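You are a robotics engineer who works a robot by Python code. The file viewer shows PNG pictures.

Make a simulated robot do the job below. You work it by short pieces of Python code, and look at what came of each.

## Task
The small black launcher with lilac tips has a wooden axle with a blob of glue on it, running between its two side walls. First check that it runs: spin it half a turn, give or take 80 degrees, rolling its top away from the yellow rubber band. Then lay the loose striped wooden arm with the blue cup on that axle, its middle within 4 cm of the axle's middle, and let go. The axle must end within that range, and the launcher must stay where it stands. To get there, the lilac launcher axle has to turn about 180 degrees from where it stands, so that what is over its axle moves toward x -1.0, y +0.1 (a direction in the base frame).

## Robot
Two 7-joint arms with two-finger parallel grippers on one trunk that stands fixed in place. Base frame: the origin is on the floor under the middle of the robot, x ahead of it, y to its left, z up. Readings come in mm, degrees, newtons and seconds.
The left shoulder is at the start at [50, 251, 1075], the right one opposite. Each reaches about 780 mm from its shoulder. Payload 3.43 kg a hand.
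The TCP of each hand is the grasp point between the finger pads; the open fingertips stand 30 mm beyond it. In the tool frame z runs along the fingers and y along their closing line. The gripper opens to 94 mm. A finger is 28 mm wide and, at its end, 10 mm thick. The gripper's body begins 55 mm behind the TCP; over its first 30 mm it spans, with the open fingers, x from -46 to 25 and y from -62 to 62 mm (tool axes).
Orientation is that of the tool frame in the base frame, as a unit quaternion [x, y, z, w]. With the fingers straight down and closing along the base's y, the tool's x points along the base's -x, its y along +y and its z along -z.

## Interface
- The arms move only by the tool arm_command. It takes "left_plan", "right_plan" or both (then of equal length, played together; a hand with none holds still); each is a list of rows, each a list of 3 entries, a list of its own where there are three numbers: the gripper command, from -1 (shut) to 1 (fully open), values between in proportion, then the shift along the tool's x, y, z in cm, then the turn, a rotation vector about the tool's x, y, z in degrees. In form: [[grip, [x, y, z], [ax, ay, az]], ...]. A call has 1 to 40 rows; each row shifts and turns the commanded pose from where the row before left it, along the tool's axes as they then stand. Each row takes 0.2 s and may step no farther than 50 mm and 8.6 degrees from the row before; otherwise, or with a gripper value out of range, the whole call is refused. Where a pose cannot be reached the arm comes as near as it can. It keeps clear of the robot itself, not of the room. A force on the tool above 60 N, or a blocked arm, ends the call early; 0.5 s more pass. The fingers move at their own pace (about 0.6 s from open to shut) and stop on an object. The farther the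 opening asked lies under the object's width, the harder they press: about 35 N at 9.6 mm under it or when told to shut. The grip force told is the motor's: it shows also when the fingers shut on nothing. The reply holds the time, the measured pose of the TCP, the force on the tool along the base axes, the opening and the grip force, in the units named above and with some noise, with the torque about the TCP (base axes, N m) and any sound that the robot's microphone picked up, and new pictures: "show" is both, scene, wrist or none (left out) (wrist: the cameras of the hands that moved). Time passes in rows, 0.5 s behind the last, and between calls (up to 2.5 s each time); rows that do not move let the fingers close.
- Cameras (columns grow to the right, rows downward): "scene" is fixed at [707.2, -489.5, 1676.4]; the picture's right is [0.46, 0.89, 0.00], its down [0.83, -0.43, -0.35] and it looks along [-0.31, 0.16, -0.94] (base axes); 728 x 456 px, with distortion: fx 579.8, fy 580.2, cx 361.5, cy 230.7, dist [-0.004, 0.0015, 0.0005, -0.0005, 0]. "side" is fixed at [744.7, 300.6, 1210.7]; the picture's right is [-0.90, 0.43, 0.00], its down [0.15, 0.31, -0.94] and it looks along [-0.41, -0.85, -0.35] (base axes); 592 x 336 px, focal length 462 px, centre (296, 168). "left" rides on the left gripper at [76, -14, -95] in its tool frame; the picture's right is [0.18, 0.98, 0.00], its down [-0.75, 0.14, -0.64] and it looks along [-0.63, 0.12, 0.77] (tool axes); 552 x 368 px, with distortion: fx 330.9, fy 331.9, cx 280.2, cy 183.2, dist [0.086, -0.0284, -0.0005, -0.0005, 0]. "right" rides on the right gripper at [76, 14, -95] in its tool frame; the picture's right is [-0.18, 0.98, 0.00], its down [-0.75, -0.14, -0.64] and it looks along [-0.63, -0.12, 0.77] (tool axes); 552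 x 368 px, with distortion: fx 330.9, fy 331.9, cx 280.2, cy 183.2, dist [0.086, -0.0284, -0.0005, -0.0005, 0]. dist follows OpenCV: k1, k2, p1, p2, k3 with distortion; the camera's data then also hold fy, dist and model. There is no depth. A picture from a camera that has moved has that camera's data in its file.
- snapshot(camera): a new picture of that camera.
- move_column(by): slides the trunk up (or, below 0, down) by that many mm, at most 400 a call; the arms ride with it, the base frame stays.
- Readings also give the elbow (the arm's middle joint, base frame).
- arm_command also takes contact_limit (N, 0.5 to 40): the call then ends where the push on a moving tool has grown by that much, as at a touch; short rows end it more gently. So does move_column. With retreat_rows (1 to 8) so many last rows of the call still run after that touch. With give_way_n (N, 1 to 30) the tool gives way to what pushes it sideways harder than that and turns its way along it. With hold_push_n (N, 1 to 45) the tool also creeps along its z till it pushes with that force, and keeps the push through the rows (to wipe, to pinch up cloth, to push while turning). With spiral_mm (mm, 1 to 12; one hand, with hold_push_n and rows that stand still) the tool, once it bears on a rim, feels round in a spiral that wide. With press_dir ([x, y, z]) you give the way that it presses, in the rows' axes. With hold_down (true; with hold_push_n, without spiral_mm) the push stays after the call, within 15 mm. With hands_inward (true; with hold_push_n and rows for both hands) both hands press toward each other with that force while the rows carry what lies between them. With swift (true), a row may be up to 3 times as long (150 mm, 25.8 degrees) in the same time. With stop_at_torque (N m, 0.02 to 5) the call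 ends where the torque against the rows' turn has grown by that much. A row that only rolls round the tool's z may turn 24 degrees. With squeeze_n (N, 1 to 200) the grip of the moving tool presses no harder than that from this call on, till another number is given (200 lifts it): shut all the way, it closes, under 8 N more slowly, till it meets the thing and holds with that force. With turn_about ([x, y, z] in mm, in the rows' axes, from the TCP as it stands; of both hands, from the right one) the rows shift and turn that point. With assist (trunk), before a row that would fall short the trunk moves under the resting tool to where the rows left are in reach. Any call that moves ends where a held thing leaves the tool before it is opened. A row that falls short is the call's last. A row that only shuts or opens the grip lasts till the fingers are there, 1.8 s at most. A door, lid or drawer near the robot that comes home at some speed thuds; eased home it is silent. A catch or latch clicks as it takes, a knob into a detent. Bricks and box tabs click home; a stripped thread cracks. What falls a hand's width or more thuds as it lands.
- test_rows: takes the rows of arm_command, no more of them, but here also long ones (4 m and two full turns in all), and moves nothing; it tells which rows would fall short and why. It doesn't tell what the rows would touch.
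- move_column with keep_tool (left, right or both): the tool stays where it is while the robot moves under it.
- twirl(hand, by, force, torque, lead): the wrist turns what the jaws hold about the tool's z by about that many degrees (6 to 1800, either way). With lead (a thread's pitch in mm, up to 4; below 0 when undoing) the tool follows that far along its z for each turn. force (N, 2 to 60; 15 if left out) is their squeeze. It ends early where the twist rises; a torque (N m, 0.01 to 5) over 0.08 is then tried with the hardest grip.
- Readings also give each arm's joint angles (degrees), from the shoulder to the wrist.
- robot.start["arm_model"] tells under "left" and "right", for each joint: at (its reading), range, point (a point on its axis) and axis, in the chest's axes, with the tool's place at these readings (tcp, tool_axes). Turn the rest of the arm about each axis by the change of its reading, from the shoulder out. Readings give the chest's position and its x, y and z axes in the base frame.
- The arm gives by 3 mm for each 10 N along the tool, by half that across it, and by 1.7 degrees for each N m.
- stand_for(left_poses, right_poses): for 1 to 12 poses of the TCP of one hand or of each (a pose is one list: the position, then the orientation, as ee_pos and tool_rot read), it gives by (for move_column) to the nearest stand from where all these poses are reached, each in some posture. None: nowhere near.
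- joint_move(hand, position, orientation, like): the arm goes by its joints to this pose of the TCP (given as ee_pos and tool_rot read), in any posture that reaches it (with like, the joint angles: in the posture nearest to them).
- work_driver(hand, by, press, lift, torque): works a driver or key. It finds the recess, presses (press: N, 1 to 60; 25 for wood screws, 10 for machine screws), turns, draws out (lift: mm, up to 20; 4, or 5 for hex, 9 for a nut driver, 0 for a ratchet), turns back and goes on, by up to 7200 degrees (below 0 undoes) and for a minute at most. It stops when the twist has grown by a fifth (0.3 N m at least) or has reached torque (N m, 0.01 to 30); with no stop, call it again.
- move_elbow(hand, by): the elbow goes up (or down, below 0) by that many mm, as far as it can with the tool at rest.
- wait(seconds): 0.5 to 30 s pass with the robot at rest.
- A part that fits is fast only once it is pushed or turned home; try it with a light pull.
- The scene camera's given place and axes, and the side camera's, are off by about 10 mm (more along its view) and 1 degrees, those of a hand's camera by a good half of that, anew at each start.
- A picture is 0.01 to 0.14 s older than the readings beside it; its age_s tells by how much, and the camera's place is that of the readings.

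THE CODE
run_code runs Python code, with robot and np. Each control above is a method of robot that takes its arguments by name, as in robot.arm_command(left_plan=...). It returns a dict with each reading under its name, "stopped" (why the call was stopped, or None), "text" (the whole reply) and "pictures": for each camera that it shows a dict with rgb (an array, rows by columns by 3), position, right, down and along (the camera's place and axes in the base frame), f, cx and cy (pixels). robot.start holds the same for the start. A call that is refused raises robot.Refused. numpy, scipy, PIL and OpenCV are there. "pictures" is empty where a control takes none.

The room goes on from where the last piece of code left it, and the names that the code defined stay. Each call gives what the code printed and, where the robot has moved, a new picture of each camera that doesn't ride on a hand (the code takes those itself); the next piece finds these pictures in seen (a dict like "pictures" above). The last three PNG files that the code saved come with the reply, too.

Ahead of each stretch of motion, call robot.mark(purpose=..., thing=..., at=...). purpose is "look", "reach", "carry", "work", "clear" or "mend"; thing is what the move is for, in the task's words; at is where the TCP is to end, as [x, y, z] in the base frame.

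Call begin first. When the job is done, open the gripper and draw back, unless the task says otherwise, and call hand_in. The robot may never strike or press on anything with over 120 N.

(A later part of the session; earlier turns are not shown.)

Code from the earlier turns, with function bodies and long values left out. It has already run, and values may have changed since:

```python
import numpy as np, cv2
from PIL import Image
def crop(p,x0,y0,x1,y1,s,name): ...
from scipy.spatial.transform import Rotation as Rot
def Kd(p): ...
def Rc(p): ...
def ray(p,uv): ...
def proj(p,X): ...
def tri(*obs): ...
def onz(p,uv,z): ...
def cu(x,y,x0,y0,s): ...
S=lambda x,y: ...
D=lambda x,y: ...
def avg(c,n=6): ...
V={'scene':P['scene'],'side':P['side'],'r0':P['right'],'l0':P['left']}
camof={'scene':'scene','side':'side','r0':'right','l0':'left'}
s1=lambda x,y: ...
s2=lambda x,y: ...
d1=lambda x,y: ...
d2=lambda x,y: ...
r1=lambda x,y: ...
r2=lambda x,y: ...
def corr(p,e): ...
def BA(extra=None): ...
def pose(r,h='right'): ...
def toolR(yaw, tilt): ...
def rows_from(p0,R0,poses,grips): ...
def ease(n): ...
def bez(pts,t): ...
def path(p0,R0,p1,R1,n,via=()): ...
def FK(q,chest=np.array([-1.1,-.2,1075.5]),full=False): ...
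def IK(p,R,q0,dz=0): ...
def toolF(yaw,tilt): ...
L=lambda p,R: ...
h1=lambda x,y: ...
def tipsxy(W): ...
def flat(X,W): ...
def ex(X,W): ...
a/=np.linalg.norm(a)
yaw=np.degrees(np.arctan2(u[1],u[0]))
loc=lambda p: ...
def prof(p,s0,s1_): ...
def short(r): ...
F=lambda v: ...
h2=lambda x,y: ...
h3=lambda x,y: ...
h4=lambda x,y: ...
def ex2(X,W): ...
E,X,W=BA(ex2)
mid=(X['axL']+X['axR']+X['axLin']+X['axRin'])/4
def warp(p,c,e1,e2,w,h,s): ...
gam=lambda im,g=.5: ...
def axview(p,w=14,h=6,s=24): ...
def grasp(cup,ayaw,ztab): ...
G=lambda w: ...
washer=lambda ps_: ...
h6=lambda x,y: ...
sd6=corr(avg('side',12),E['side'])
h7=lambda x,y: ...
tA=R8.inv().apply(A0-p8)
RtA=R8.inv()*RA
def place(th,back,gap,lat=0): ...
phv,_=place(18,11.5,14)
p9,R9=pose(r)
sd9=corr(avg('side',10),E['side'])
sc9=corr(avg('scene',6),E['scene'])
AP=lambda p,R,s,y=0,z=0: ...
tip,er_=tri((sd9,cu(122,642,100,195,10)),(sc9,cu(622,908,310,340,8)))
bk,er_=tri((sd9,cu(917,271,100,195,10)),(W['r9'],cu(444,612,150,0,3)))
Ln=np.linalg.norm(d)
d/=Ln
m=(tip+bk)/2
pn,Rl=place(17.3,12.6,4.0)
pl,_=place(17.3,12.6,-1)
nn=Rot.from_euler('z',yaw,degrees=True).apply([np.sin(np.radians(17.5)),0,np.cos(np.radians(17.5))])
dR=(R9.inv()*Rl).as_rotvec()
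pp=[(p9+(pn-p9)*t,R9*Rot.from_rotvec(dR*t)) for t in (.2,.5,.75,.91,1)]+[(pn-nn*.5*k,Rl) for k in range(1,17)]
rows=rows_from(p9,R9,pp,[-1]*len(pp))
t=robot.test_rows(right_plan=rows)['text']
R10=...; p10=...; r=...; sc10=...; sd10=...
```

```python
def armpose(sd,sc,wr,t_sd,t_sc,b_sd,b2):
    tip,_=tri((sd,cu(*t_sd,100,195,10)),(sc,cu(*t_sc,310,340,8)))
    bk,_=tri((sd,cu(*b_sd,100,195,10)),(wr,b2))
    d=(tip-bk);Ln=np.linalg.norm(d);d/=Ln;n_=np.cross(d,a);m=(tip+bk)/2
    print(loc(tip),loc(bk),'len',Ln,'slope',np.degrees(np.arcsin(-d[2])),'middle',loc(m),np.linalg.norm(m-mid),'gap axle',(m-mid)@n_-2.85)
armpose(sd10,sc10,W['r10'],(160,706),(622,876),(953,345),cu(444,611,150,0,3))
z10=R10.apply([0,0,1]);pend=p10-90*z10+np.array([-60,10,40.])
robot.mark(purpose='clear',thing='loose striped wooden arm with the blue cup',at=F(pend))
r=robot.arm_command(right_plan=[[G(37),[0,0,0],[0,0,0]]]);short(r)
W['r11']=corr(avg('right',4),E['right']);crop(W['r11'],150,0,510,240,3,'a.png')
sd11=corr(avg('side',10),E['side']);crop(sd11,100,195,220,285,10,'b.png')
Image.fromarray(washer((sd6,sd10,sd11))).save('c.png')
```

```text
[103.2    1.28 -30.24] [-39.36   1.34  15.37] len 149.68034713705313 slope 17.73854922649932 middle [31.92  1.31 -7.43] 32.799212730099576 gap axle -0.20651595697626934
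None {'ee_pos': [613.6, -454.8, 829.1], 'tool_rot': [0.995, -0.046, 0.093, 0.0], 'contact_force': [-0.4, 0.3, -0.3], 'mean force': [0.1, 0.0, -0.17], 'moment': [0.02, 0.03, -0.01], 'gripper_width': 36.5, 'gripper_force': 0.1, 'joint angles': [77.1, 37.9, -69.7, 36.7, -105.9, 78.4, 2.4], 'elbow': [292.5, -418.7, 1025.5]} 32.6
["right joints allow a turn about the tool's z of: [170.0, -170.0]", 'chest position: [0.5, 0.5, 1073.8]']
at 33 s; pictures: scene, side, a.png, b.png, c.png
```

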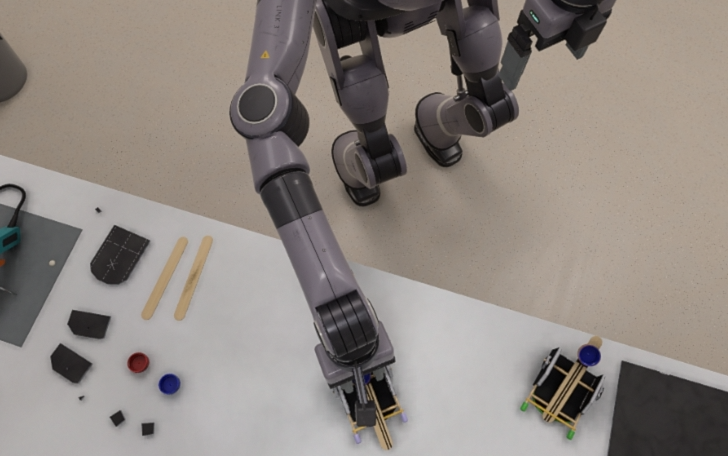

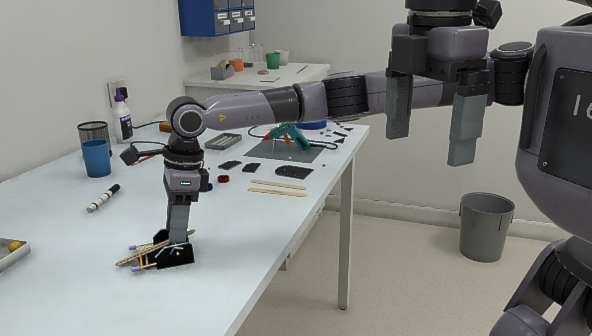

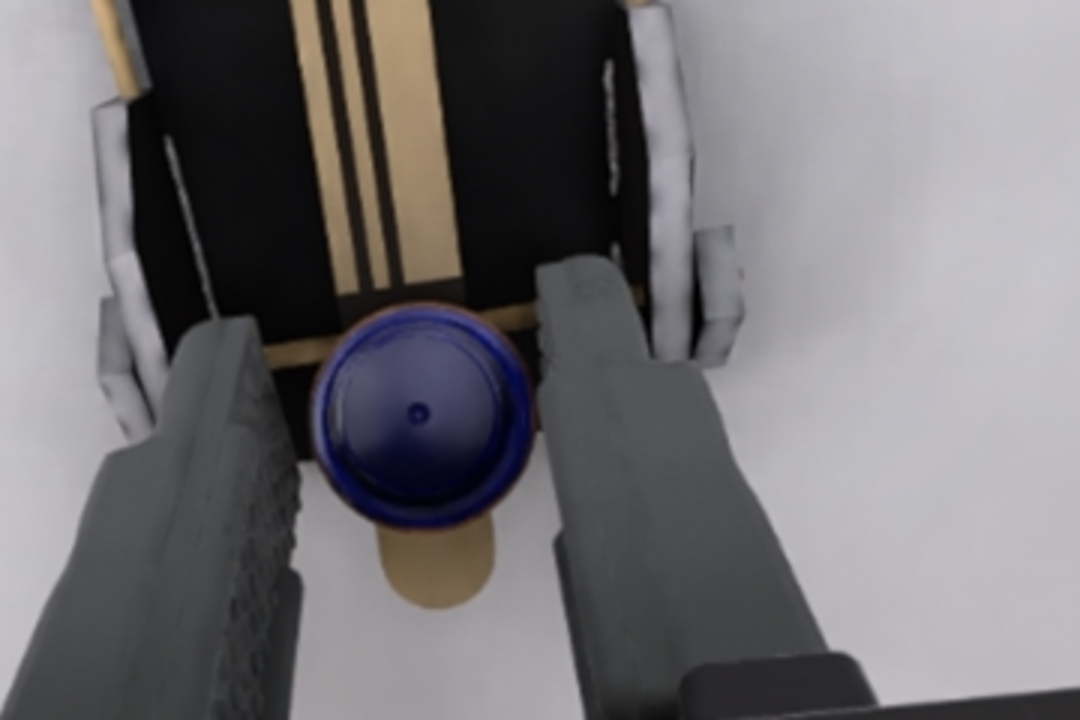

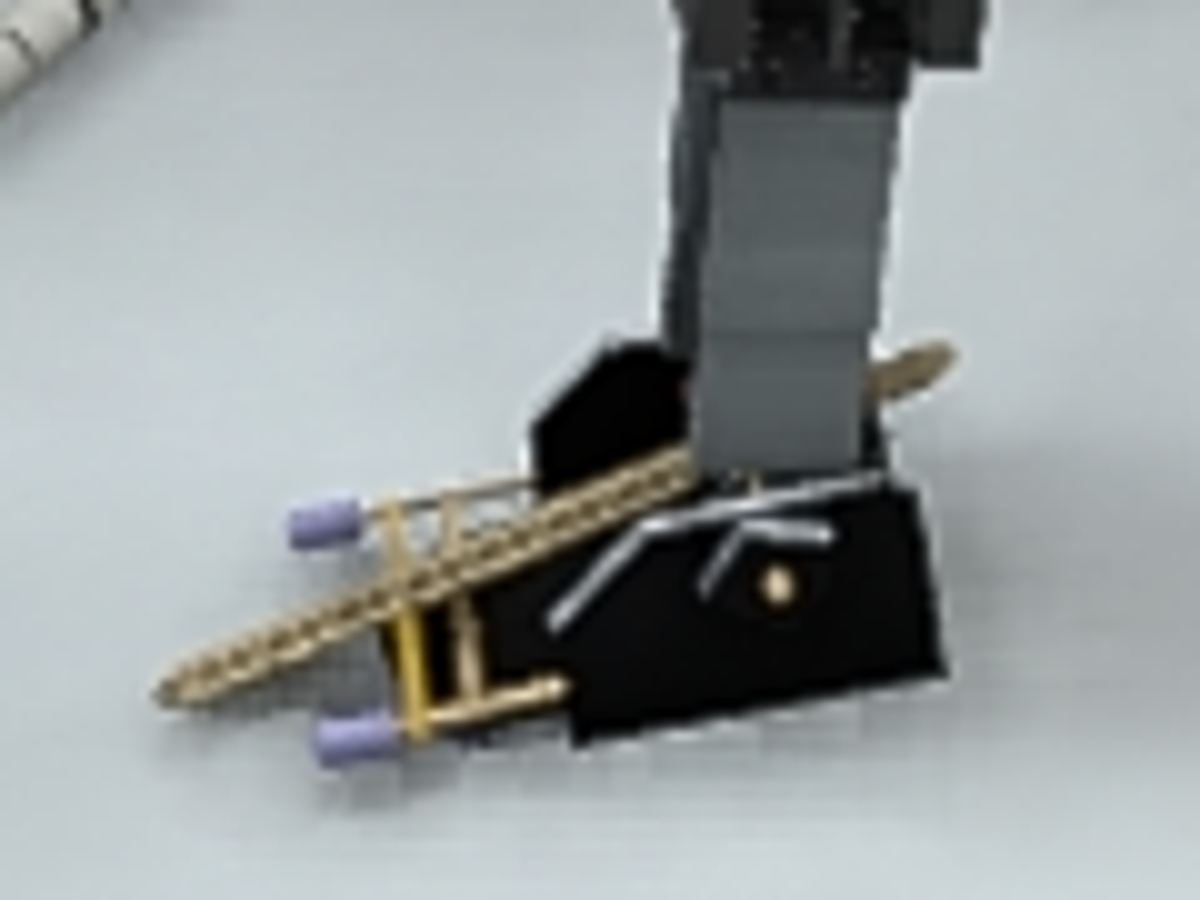

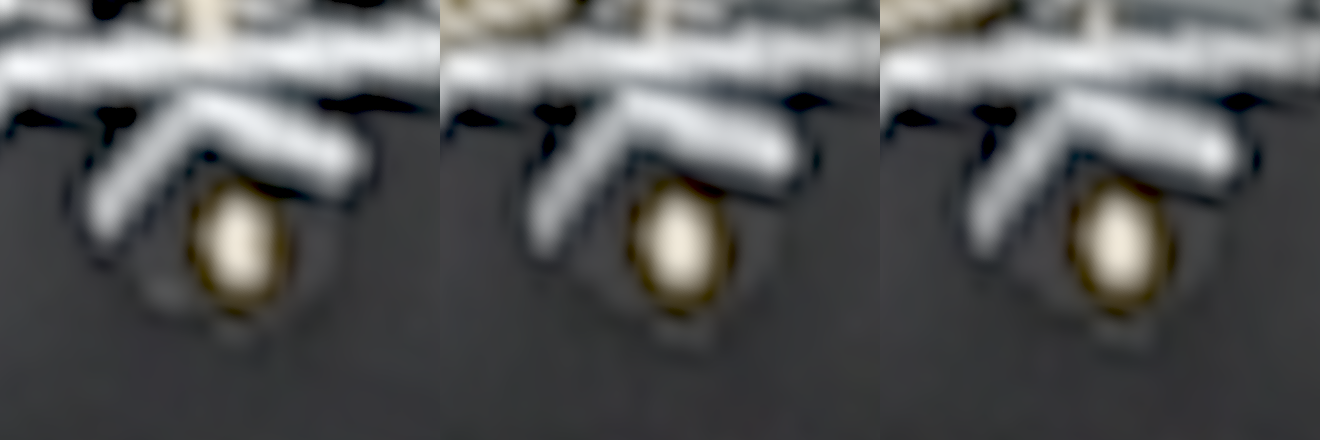

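```python
W['r12']=corr(avg('right',4),E['right']);crop(W['r12'],220,70,360,210,7,'a.png')
sd12=corr(avg('side',10),E['side']);crop(sd12,100,195,220,285,10,'b.png')
sc12=corr(avg('scene',6),E['scene']);crop(sc12,310,340,430,456,8,'c.png')
print(np.abs(W['r12']['rgb']-W['r11']['rgb'])[90:210,240:340].max())
```

```text
5.5
at 33 s; pictures: a.png, b.png, c.png
```

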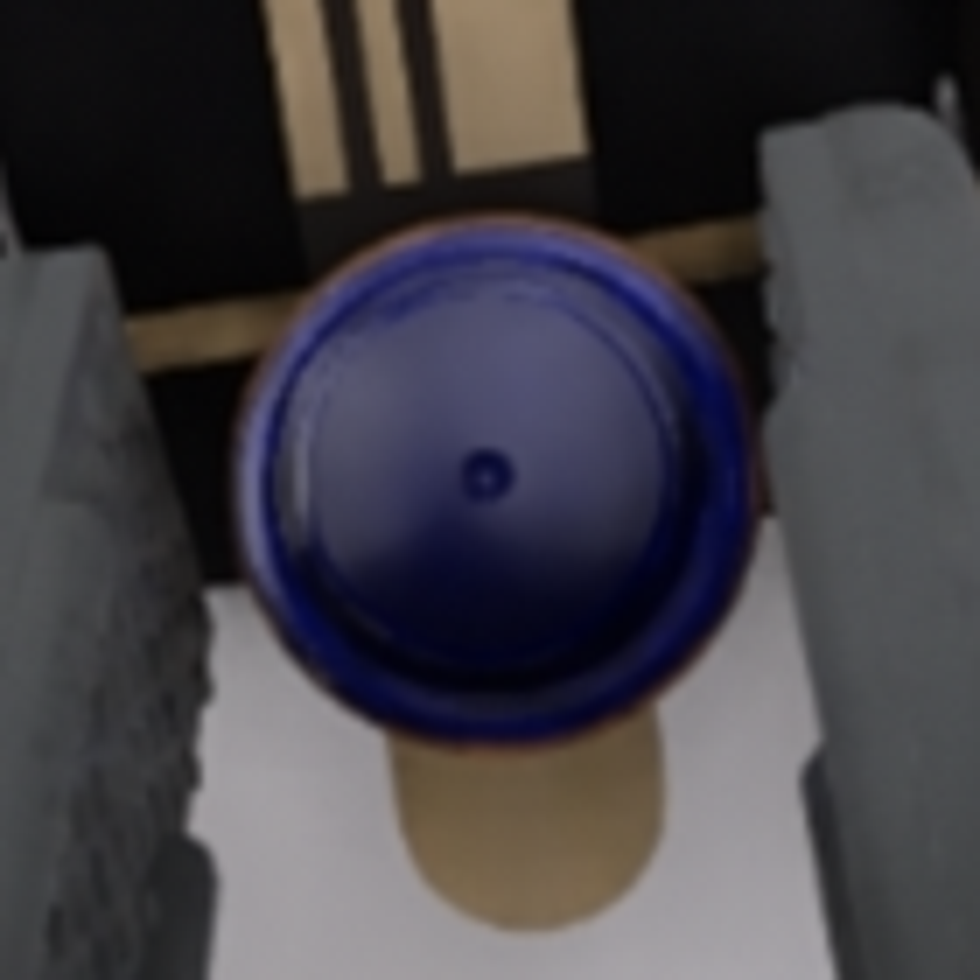

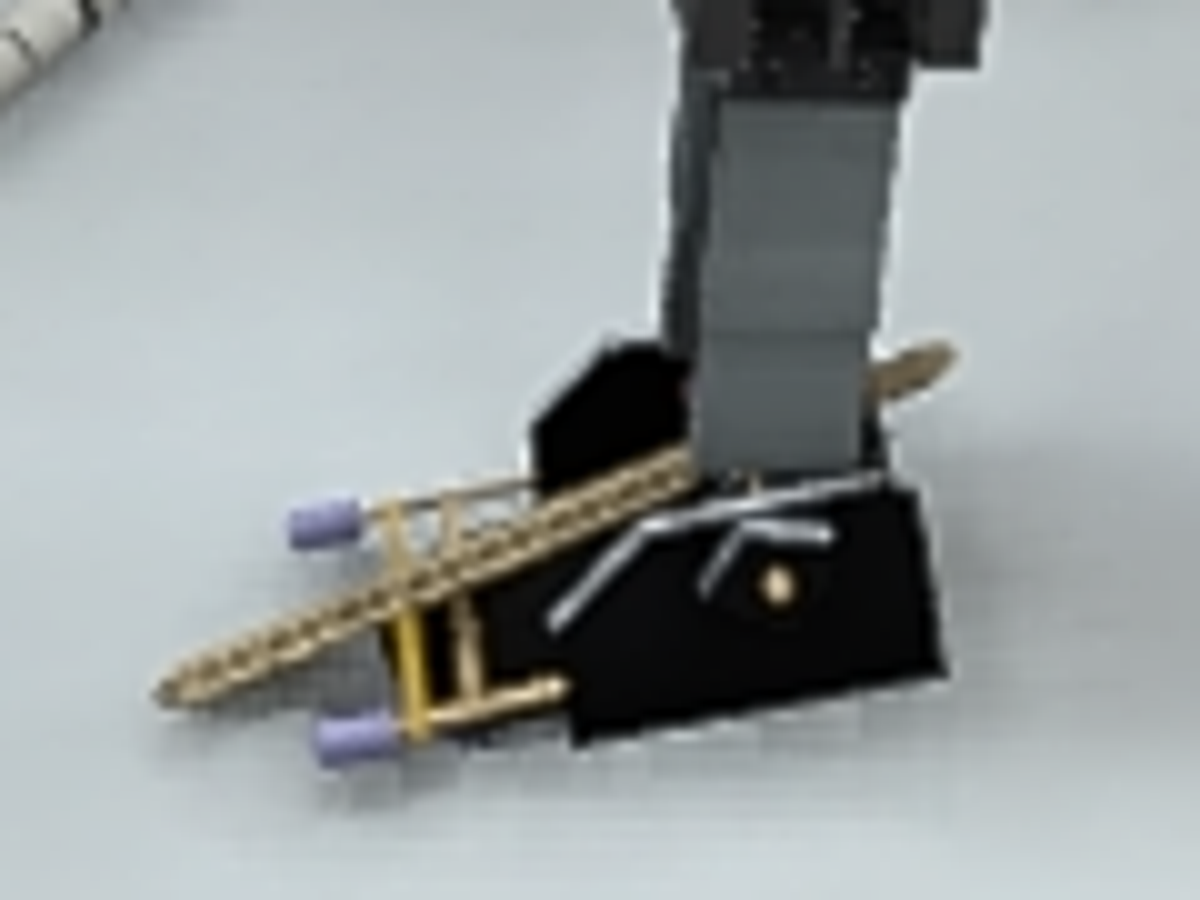

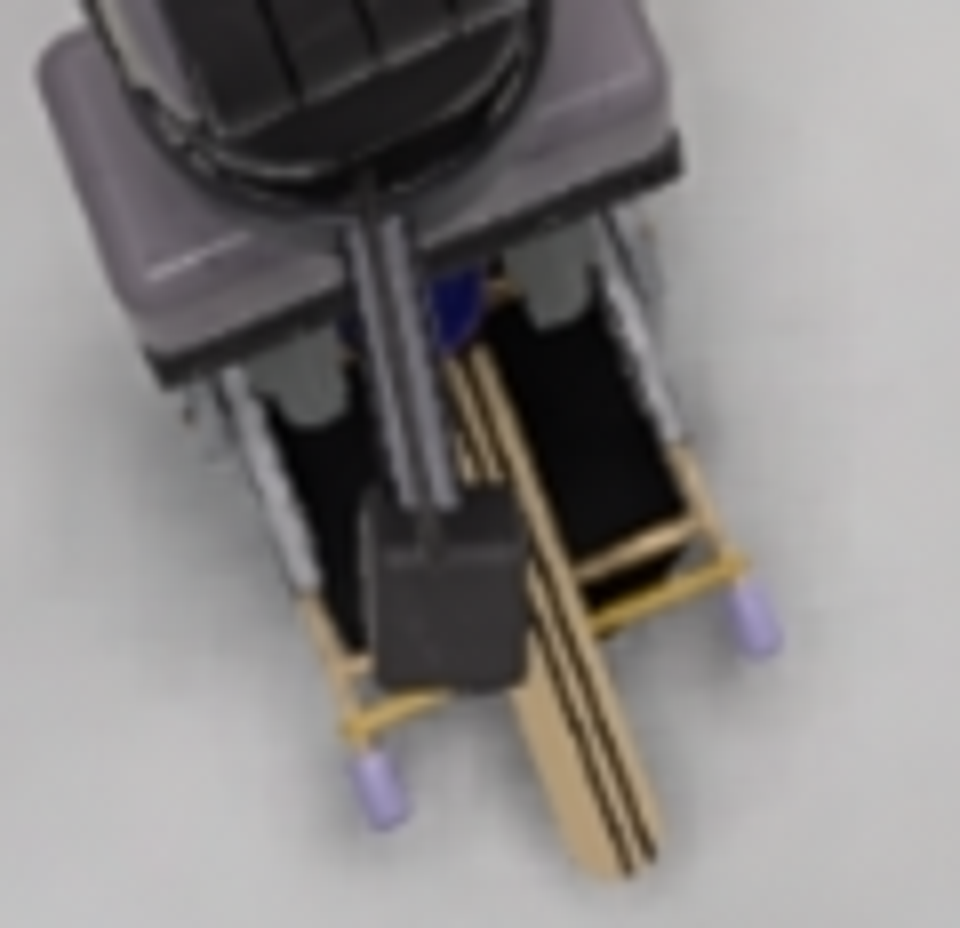

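```python
p11,R11=pose(r);z11=R11.apply([0,0,1]);y11=R11.apply([0,1,0])
pp=[(p11+y*y11-d*z11,R11) for y,d in [(.4,.5),(.7,2),(.7,5),(.7,10),(.7,17),(.7,26),(.7,37)]]
ps=pp[-1][0];n=8;tt=np.arange(1,n+1)/n
pp+=[(bez([ps,ps-50*z11,pend],t),R11) for t in .5*(1-(1-tt)**2)+.5*ease(n)]
rows=rows_from(p11,R11,pp,[G(40.5)]*7+[1]*n)
t=robot.test_rows(right_plan=rows)['text'];print(t)
robot.mark(purpose='clear',thing='loose striped wooden arm with the blue cup',at=F(pend))
if t.startswith('every'):
    r=robot.arm_command(right_plan=rows);short(r)
W['r13']=corr(avg('right',4),E['right'])
sd13=corr(avg('side',10),E['side']);crop(sd13,100,195,220,285,10,'b.png')
sc13=corr(avg('scene',6),E['scene']);crop(sc13,310,340,430,456,8,'c.png')
Image.fromarray(washer((W['side'],sd11,sd13))).save('a.png')
```

```text
every row is in reach
None {'ee_pos': [535.4, -443.7, 957.5], 'tool_rot': [0.995, -0.045, 0.095, 0.001], 'contact_force': [-0.4, -0.5, -0.4], 'moment': [-0.02, 0.04, 0.0], 'gripper_width': 94.1, 'gripper_force': 0.0, 'joint angles': [84.2, 57.0, -66.5, 73.3, -102.1, 96.4, 18.9], 'elbow': [225.8, -492.6, 1065.2]} 36.0
["right joints allow a turn about the tool's z of: [150.0, -190.0]", 'chest position: [0.5, 0.5, 1073.8]']
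at 36 s; pictures: scene, side, b.png, c.png, a.png
```

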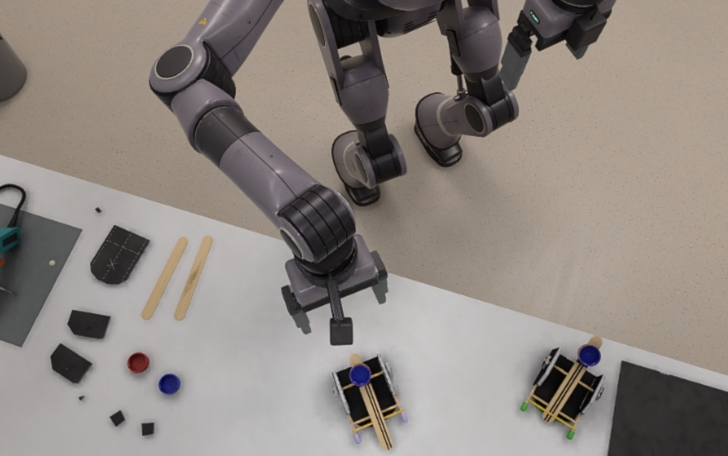

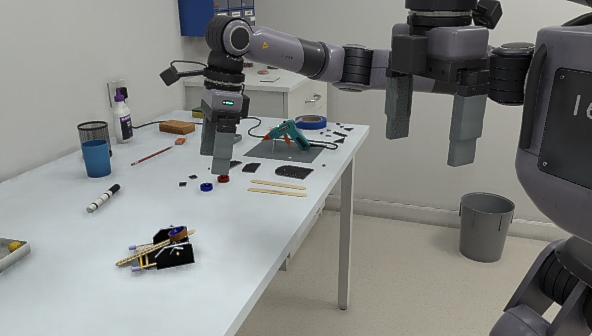

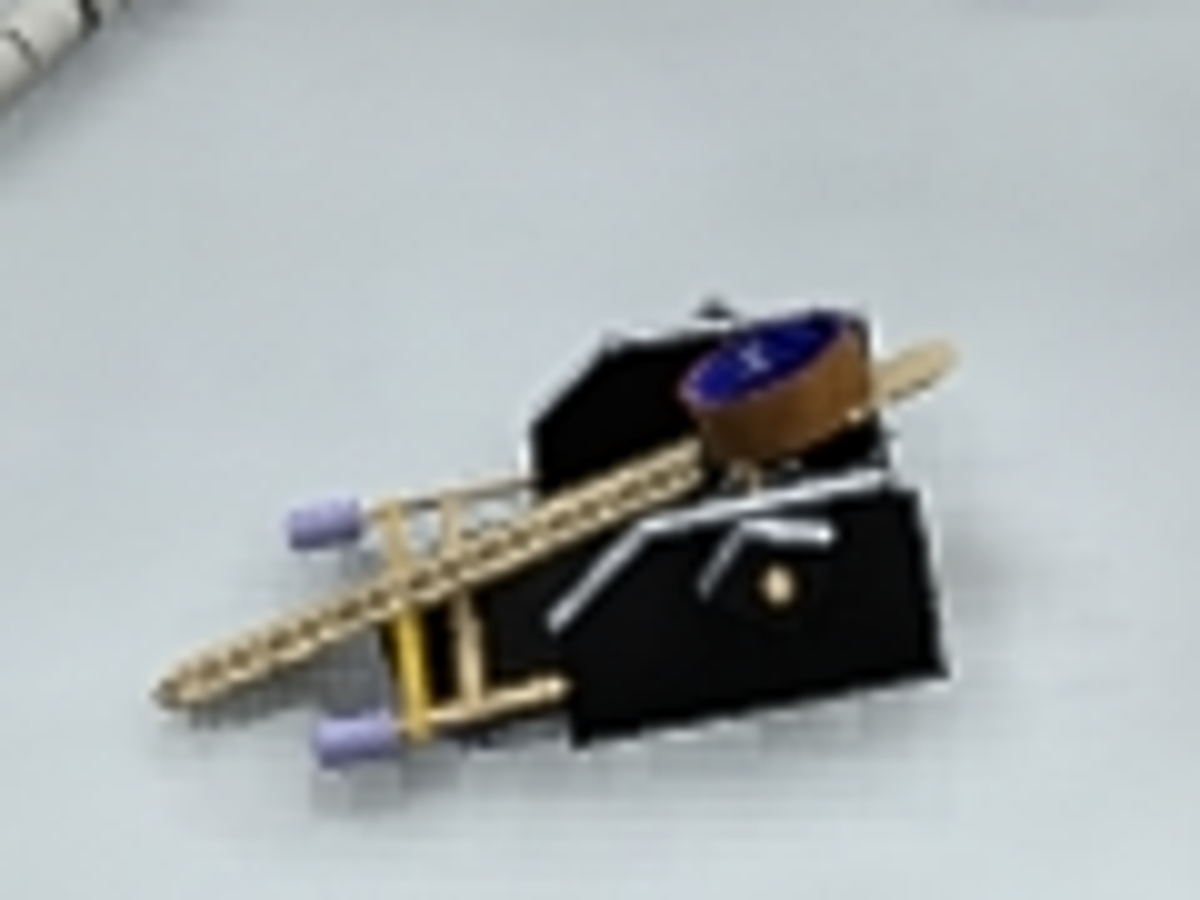

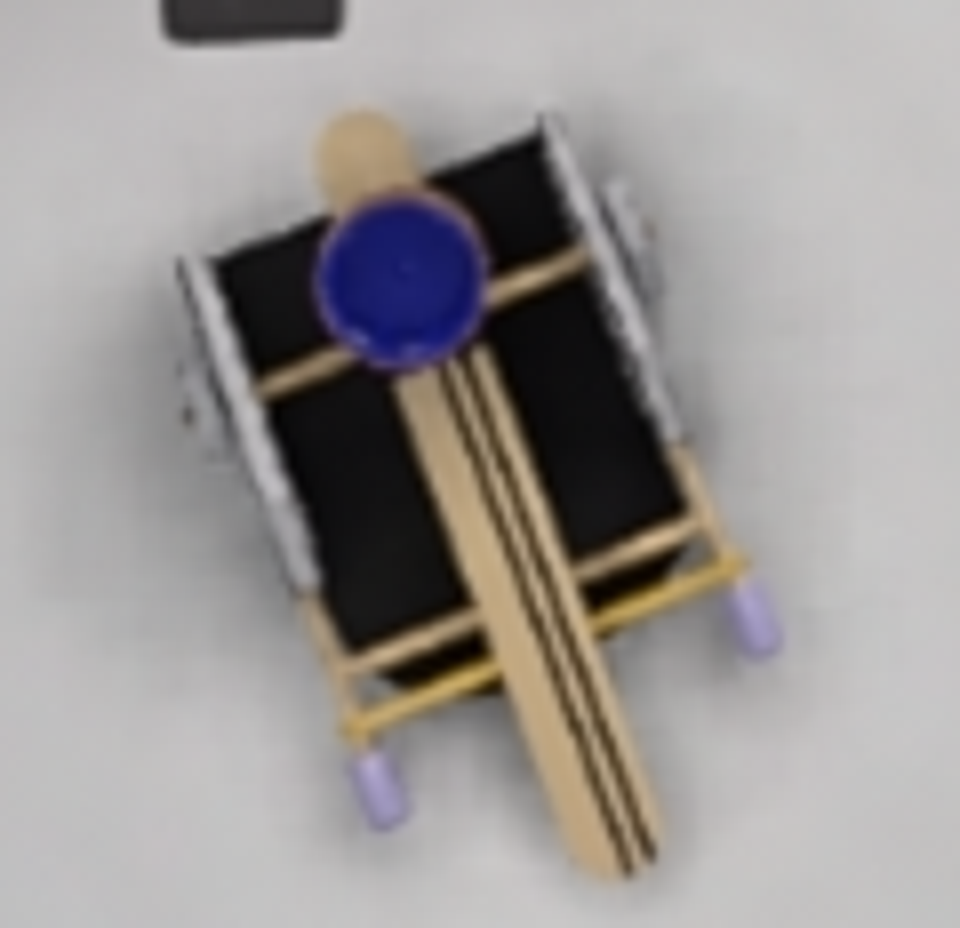

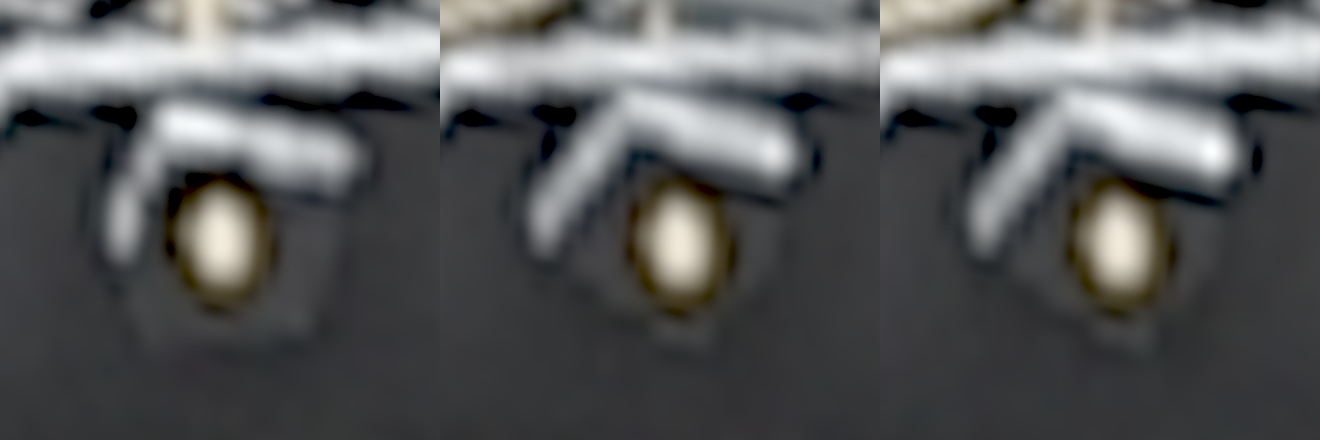

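```python
armpose(sd13,sc13,sc13,(153,695),(622,880),(958,350),cu(349,111,310,340,8))
for n,uv in [('tipR',(380,790)),('tipL',(755,620))]:
    x,y=[int(round(v)) for v in cu(*uv,310,340,8)]
    g=lambda p:(p['rgb'][y-10:y+10,x-10:x+10,2]-p['rgb'][y-10:y+10,x-10:x+10,1]).astype(np.float32)
    from scipy.ndimage import center_of_mass
    print(n,'shift px',np.array(center_of_mass(np.clip(g(sc13)-12,0,None)))-center_of_mass(np.clip(g(W['scene'])-12,0,None)))
```

```text
[103.93   0.96 -27.97] [-40.08   0.55  13.6 ] len 149.8965781059167 slope 16.101003269373294 middle [31.92  0.76 -7.18] 32.73124973079442 gap axle -0.8977648548842758
tipR shift px [-0.23 -0.11]
tipL shift px [-0.09  0.01]
at 36 s; pictures: none, as the robot has not moved
```

Request:
hand_in()

```text
Handed in.
```

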